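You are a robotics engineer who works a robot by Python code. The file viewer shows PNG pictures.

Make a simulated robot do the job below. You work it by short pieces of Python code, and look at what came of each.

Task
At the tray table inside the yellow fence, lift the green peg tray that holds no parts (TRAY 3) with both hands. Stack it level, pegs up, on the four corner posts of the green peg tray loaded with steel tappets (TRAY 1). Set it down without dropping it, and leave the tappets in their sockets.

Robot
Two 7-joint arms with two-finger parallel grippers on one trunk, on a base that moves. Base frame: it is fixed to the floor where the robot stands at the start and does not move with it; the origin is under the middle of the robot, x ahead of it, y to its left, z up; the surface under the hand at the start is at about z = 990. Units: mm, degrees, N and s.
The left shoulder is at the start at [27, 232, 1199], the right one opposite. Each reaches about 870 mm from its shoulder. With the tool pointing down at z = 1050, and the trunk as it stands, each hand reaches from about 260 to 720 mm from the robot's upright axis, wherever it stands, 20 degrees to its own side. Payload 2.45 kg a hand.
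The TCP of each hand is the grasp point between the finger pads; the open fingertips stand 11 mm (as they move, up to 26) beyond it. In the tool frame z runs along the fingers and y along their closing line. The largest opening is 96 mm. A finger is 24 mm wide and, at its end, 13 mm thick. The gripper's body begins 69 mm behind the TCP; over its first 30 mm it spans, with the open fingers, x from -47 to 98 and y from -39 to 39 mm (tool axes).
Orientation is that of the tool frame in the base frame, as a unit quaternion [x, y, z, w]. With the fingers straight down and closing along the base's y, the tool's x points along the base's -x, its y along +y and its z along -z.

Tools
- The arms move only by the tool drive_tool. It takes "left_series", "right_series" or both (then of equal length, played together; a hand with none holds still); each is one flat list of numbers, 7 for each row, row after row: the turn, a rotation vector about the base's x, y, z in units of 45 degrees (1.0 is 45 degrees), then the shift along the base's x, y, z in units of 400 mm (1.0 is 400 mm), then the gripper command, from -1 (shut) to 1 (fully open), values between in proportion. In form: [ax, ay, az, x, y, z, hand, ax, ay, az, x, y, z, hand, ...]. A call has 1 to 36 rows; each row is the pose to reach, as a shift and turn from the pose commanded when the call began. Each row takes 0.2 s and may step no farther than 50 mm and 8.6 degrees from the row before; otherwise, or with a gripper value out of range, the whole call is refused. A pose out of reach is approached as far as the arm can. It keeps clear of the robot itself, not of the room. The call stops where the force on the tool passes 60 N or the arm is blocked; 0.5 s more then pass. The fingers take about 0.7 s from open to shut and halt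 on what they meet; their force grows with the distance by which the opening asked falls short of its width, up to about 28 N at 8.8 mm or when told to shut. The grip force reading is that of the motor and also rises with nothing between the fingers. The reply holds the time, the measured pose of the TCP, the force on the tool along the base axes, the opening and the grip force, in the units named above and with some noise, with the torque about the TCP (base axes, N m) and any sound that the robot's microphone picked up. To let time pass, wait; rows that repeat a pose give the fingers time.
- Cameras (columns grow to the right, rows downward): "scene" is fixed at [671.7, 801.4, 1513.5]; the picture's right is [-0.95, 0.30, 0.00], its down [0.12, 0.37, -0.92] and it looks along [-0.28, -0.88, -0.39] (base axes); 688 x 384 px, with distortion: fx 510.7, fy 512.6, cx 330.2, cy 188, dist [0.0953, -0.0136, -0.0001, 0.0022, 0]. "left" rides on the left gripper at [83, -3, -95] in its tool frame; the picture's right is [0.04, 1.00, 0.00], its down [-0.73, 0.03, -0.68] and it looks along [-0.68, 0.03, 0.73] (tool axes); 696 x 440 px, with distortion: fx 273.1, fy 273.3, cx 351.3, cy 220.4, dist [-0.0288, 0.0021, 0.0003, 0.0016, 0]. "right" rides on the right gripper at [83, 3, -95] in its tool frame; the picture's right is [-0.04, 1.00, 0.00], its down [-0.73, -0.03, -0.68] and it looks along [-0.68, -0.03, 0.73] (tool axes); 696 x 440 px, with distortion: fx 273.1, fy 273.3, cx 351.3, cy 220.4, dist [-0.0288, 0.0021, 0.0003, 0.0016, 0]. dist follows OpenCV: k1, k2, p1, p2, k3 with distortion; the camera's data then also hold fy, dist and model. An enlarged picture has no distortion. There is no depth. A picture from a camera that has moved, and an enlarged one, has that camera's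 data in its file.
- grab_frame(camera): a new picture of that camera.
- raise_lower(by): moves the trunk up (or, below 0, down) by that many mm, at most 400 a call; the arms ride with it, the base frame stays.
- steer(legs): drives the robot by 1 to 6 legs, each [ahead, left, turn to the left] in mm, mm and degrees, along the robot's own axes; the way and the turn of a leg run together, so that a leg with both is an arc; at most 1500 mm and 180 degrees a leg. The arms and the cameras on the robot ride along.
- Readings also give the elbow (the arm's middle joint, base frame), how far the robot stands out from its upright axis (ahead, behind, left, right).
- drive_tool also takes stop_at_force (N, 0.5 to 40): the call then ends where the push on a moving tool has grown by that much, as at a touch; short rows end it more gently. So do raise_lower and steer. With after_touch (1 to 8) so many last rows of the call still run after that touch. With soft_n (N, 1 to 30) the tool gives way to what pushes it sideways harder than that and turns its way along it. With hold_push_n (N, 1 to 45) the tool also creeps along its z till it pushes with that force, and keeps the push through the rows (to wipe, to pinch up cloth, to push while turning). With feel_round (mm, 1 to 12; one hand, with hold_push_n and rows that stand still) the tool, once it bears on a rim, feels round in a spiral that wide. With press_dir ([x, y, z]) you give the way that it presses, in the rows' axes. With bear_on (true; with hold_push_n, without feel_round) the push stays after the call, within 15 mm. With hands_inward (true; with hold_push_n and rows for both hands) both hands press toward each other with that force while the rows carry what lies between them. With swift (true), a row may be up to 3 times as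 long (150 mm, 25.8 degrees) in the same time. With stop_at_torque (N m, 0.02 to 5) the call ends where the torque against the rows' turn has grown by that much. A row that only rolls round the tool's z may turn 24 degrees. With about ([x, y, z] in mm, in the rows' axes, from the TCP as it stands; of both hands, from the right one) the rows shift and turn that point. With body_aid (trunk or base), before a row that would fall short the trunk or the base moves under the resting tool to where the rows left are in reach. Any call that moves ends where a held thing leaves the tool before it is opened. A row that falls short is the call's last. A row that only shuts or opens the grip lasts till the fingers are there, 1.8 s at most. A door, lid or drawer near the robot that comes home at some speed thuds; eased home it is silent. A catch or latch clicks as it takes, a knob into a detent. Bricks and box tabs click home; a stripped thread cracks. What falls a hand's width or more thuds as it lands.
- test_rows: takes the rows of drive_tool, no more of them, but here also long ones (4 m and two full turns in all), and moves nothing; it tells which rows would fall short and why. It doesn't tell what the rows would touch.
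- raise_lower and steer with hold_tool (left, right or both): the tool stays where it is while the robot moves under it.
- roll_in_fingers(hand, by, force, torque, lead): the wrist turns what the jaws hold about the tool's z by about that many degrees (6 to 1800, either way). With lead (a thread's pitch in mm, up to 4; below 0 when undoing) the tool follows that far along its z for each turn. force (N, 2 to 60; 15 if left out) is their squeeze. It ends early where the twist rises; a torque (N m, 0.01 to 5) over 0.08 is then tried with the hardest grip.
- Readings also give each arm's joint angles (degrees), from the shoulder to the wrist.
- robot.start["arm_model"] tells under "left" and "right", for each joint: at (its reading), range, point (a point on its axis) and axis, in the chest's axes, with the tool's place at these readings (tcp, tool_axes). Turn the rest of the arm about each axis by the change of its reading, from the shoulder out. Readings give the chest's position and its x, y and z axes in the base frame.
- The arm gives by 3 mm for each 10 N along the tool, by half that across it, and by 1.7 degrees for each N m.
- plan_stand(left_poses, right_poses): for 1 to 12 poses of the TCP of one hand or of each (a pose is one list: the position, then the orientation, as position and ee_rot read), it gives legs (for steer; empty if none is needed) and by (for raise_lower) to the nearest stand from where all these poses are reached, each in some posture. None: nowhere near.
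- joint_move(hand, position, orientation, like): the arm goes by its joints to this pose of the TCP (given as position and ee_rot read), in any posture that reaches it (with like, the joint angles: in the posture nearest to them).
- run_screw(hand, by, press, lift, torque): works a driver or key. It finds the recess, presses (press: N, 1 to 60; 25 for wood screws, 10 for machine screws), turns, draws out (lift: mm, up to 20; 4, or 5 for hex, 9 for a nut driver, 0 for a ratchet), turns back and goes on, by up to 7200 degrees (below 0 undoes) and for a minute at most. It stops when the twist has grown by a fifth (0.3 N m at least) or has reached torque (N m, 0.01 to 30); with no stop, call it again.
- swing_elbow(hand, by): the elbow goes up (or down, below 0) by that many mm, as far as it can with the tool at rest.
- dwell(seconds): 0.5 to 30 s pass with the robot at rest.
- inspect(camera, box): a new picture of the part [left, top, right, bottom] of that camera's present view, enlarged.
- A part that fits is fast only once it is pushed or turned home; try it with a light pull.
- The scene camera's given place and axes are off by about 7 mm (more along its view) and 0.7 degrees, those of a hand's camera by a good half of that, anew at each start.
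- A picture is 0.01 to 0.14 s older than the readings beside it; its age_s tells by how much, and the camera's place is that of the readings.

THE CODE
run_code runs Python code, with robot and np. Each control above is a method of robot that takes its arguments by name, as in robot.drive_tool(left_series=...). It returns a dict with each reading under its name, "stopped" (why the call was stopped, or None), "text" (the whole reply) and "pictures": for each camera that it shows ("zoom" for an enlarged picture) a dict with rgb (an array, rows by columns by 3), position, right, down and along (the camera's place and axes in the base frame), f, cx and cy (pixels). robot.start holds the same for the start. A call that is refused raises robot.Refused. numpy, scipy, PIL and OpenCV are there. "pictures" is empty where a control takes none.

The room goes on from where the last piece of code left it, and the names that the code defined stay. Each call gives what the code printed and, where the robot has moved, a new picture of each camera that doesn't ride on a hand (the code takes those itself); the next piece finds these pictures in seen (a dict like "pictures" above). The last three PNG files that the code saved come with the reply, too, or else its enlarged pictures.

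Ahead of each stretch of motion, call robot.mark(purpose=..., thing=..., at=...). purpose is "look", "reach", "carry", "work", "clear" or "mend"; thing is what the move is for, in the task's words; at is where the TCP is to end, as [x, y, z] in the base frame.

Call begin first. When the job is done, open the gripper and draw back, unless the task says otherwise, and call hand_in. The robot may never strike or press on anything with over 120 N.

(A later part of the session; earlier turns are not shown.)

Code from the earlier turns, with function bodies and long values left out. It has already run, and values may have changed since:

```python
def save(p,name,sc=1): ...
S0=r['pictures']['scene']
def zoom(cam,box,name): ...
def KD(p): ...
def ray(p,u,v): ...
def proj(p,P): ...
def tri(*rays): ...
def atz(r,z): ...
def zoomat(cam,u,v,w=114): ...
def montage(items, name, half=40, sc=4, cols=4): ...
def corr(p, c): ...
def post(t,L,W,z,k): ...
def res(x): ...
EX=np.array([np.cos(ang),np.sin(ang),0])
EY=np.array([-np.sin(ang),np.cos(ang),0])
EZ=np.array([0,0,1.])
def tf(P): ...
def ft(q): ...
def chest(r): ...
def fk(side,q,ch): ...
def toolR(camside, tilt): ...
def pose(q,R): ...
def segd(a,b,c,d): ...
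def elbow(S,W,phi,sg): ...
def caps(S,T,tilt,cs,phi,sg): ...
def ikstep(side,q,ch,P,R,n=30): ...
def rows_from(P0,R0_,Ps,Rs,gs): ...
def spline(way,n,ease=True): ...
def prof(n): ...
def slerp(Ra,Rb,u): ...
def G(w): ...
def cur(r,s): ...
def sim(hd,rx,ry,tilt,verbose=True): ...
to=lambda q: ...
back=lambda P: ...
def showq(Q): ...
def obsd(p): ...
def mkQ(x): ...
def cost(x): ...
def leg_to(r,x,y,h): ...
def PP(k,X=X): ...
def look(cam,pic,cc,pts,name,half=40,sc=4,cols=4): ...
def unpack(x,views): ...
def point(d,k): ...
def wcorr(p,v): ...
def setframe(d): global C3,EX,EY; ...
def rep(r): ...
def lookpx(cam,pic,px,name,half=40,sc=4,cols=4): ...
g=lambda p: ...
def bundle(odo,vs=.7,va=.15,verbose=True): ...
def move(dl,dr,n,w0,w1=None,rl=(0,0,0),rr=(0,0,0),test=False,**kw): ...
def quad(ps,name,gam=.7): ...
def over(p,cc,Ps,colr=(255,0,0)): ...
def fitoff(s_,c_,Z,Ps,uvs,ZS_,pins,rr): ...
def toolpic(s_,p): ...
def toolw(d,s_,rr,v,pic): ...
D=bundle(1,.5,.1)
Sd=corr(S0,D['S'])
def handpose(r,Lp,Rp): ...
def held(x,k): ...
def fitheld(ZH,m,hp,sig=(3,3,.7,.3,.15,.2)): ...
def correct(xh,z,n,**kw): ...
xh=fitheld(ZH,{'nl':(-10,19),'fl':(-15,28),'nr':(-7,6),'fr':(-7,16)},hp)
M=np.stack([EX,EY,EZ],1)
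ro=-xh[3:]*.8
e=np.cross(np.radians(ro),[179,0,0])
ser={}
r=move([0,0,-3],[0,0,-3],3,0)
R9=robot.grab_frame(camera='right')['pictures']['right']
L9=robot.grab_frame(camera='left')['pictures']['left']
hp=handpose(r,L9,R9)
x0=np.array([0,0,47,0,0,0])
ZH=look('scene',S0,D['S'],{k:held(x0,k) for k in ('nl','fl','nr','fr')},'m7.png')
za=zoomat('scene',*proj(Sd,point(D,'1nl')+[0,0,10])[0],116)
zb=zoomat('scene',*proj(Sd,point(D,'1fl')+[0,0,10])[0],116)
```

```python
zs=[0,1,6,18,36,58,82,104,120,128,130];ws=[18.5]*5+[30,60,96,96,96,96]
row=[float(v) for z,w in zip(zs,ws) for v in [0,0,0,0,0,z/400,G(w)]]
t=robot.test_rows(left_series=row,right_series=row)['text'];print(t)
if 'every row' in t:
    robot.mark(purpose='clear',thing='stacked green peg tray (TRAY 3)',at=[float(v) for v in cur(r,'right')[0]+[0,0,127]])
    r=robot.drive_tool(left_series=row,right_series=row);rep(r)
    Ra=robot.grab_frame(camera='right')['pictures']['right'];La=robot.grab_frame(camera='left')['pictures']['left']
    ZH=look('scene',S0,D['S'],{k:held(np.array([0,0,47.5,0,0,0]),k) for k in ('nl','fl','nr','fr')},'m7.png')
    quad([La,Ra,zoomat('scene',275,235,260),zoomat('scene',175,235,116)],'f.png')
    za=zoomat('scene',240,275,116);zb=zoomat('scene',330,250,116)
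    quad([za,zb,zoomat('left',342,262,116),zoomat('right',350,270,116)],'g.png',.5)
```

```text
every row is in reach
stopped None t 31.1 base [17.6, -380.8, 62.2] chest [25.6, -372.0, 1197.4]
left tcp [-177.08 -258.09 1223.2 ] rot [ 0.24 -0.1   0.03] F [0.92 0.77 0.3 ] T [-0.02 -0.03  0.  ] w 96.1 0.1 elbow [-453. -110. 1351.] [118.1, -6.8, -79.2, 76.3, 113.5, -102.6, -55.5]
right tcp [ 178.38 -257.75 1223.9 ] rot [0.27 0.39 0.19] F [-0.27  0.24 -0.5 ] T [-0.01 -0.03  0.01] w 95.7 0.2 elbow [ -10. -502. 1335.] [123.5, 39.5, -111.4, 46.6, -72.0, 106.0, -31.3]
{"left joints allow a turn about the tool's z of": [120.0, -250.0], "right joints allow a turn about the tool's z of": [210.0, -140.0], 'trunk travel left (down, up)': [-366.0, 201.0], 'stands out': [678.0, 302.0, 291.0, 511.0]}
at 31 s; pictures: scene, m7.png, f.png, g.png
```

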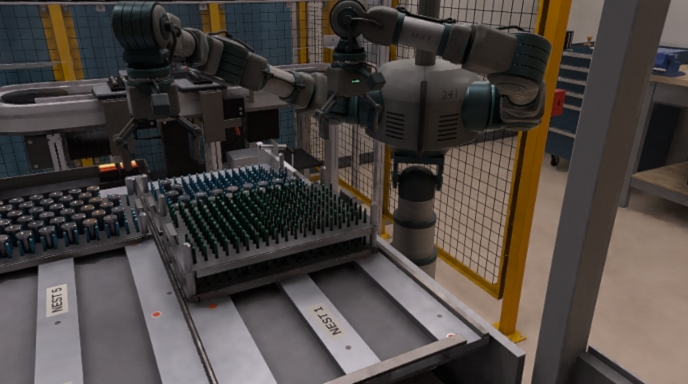

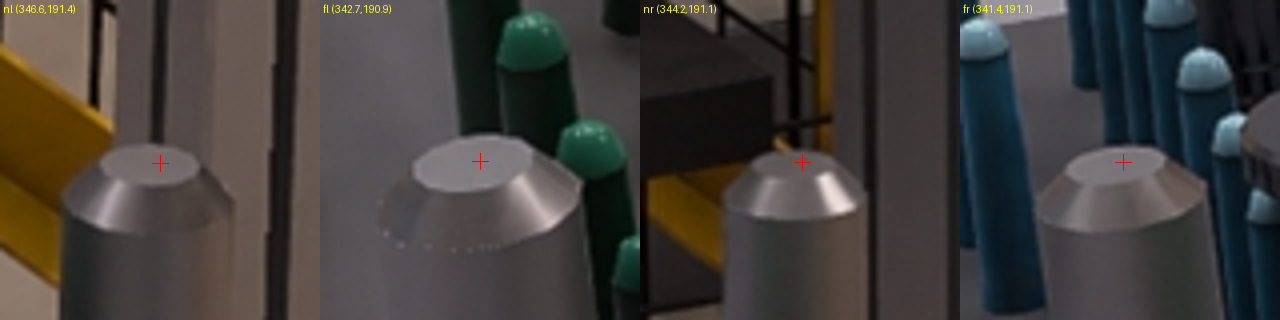

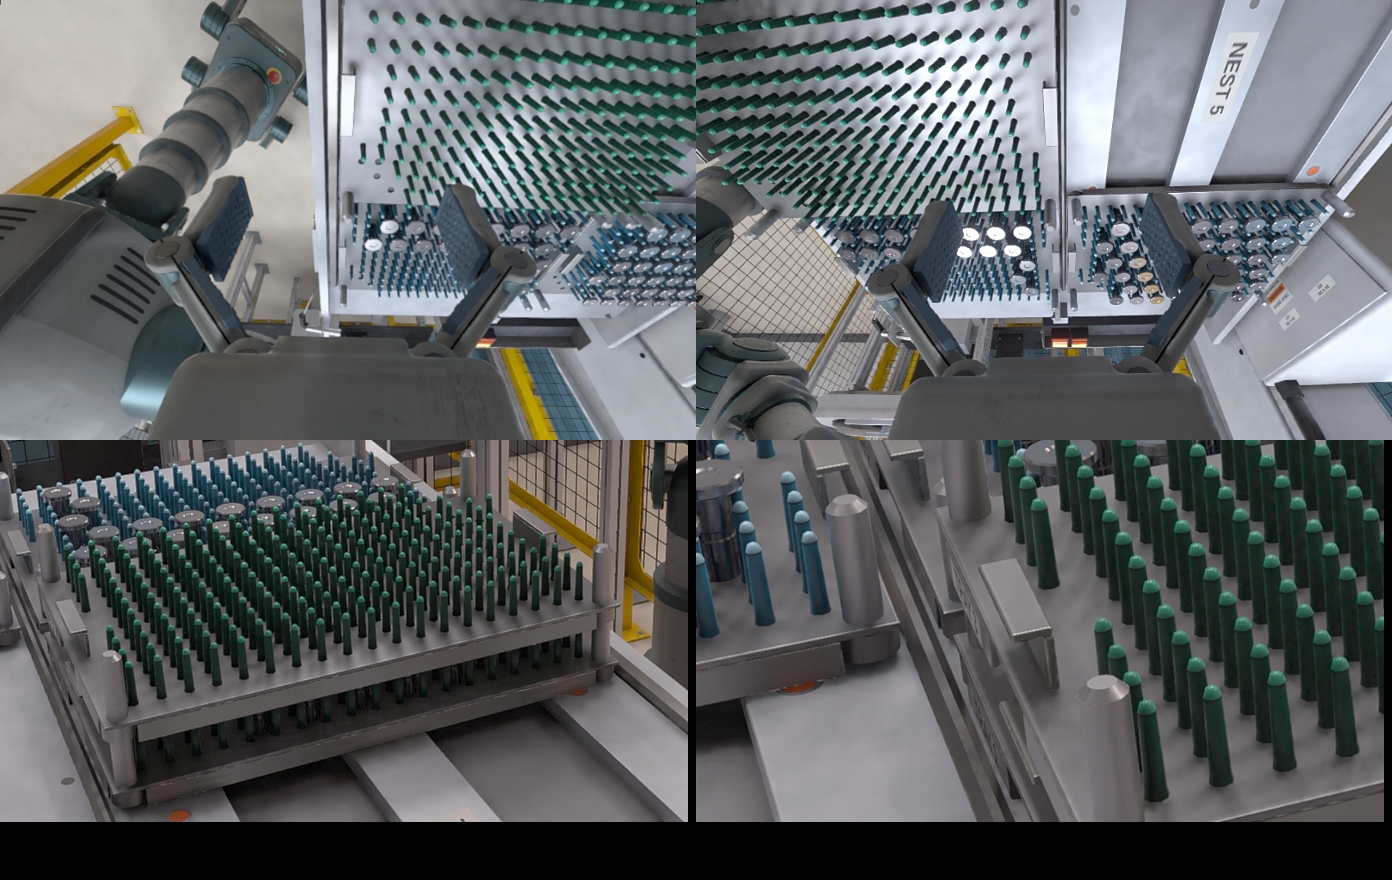

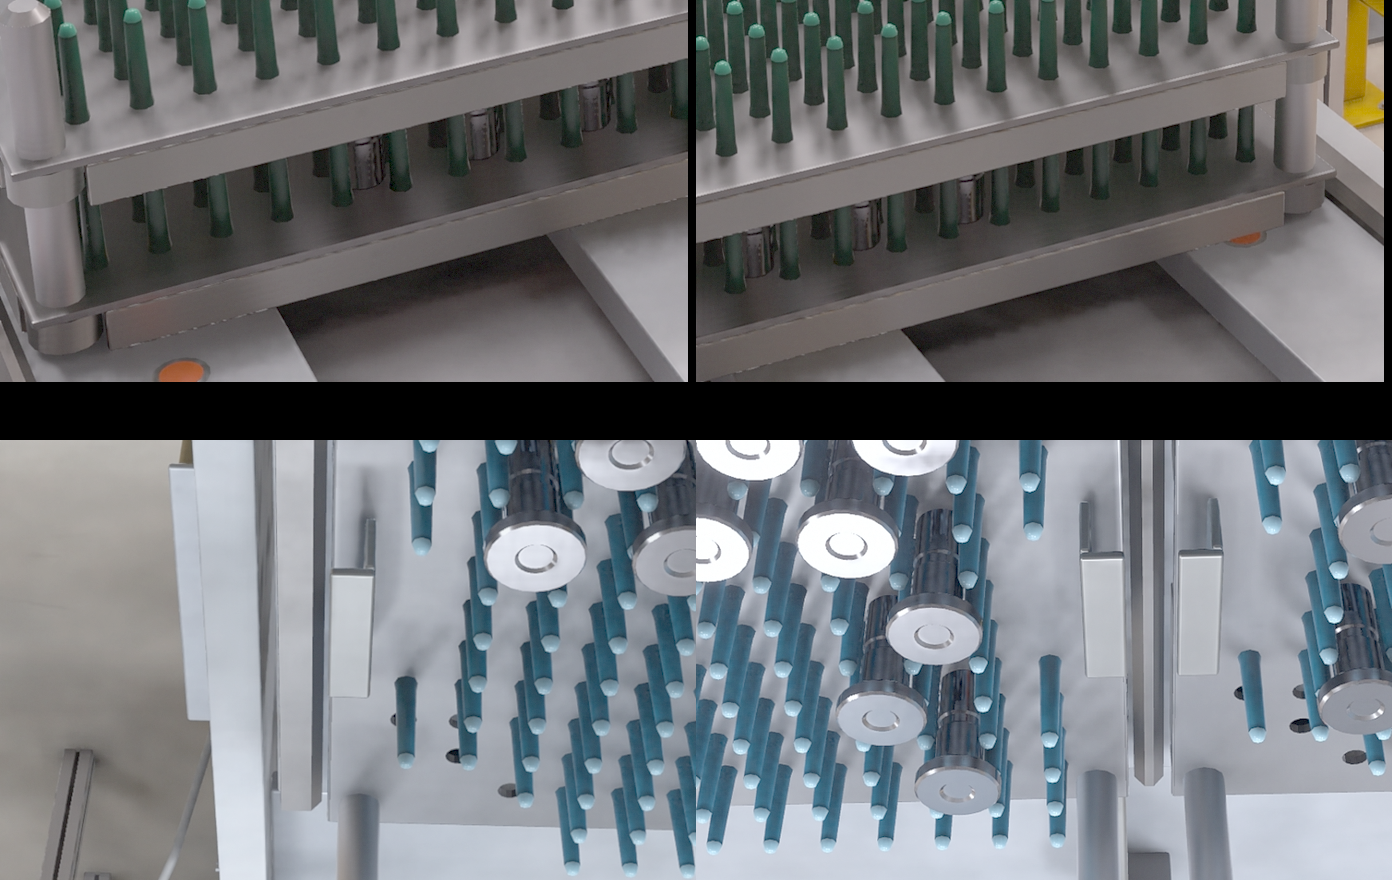

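Request:
hand_in()

```text
Handed in.
```

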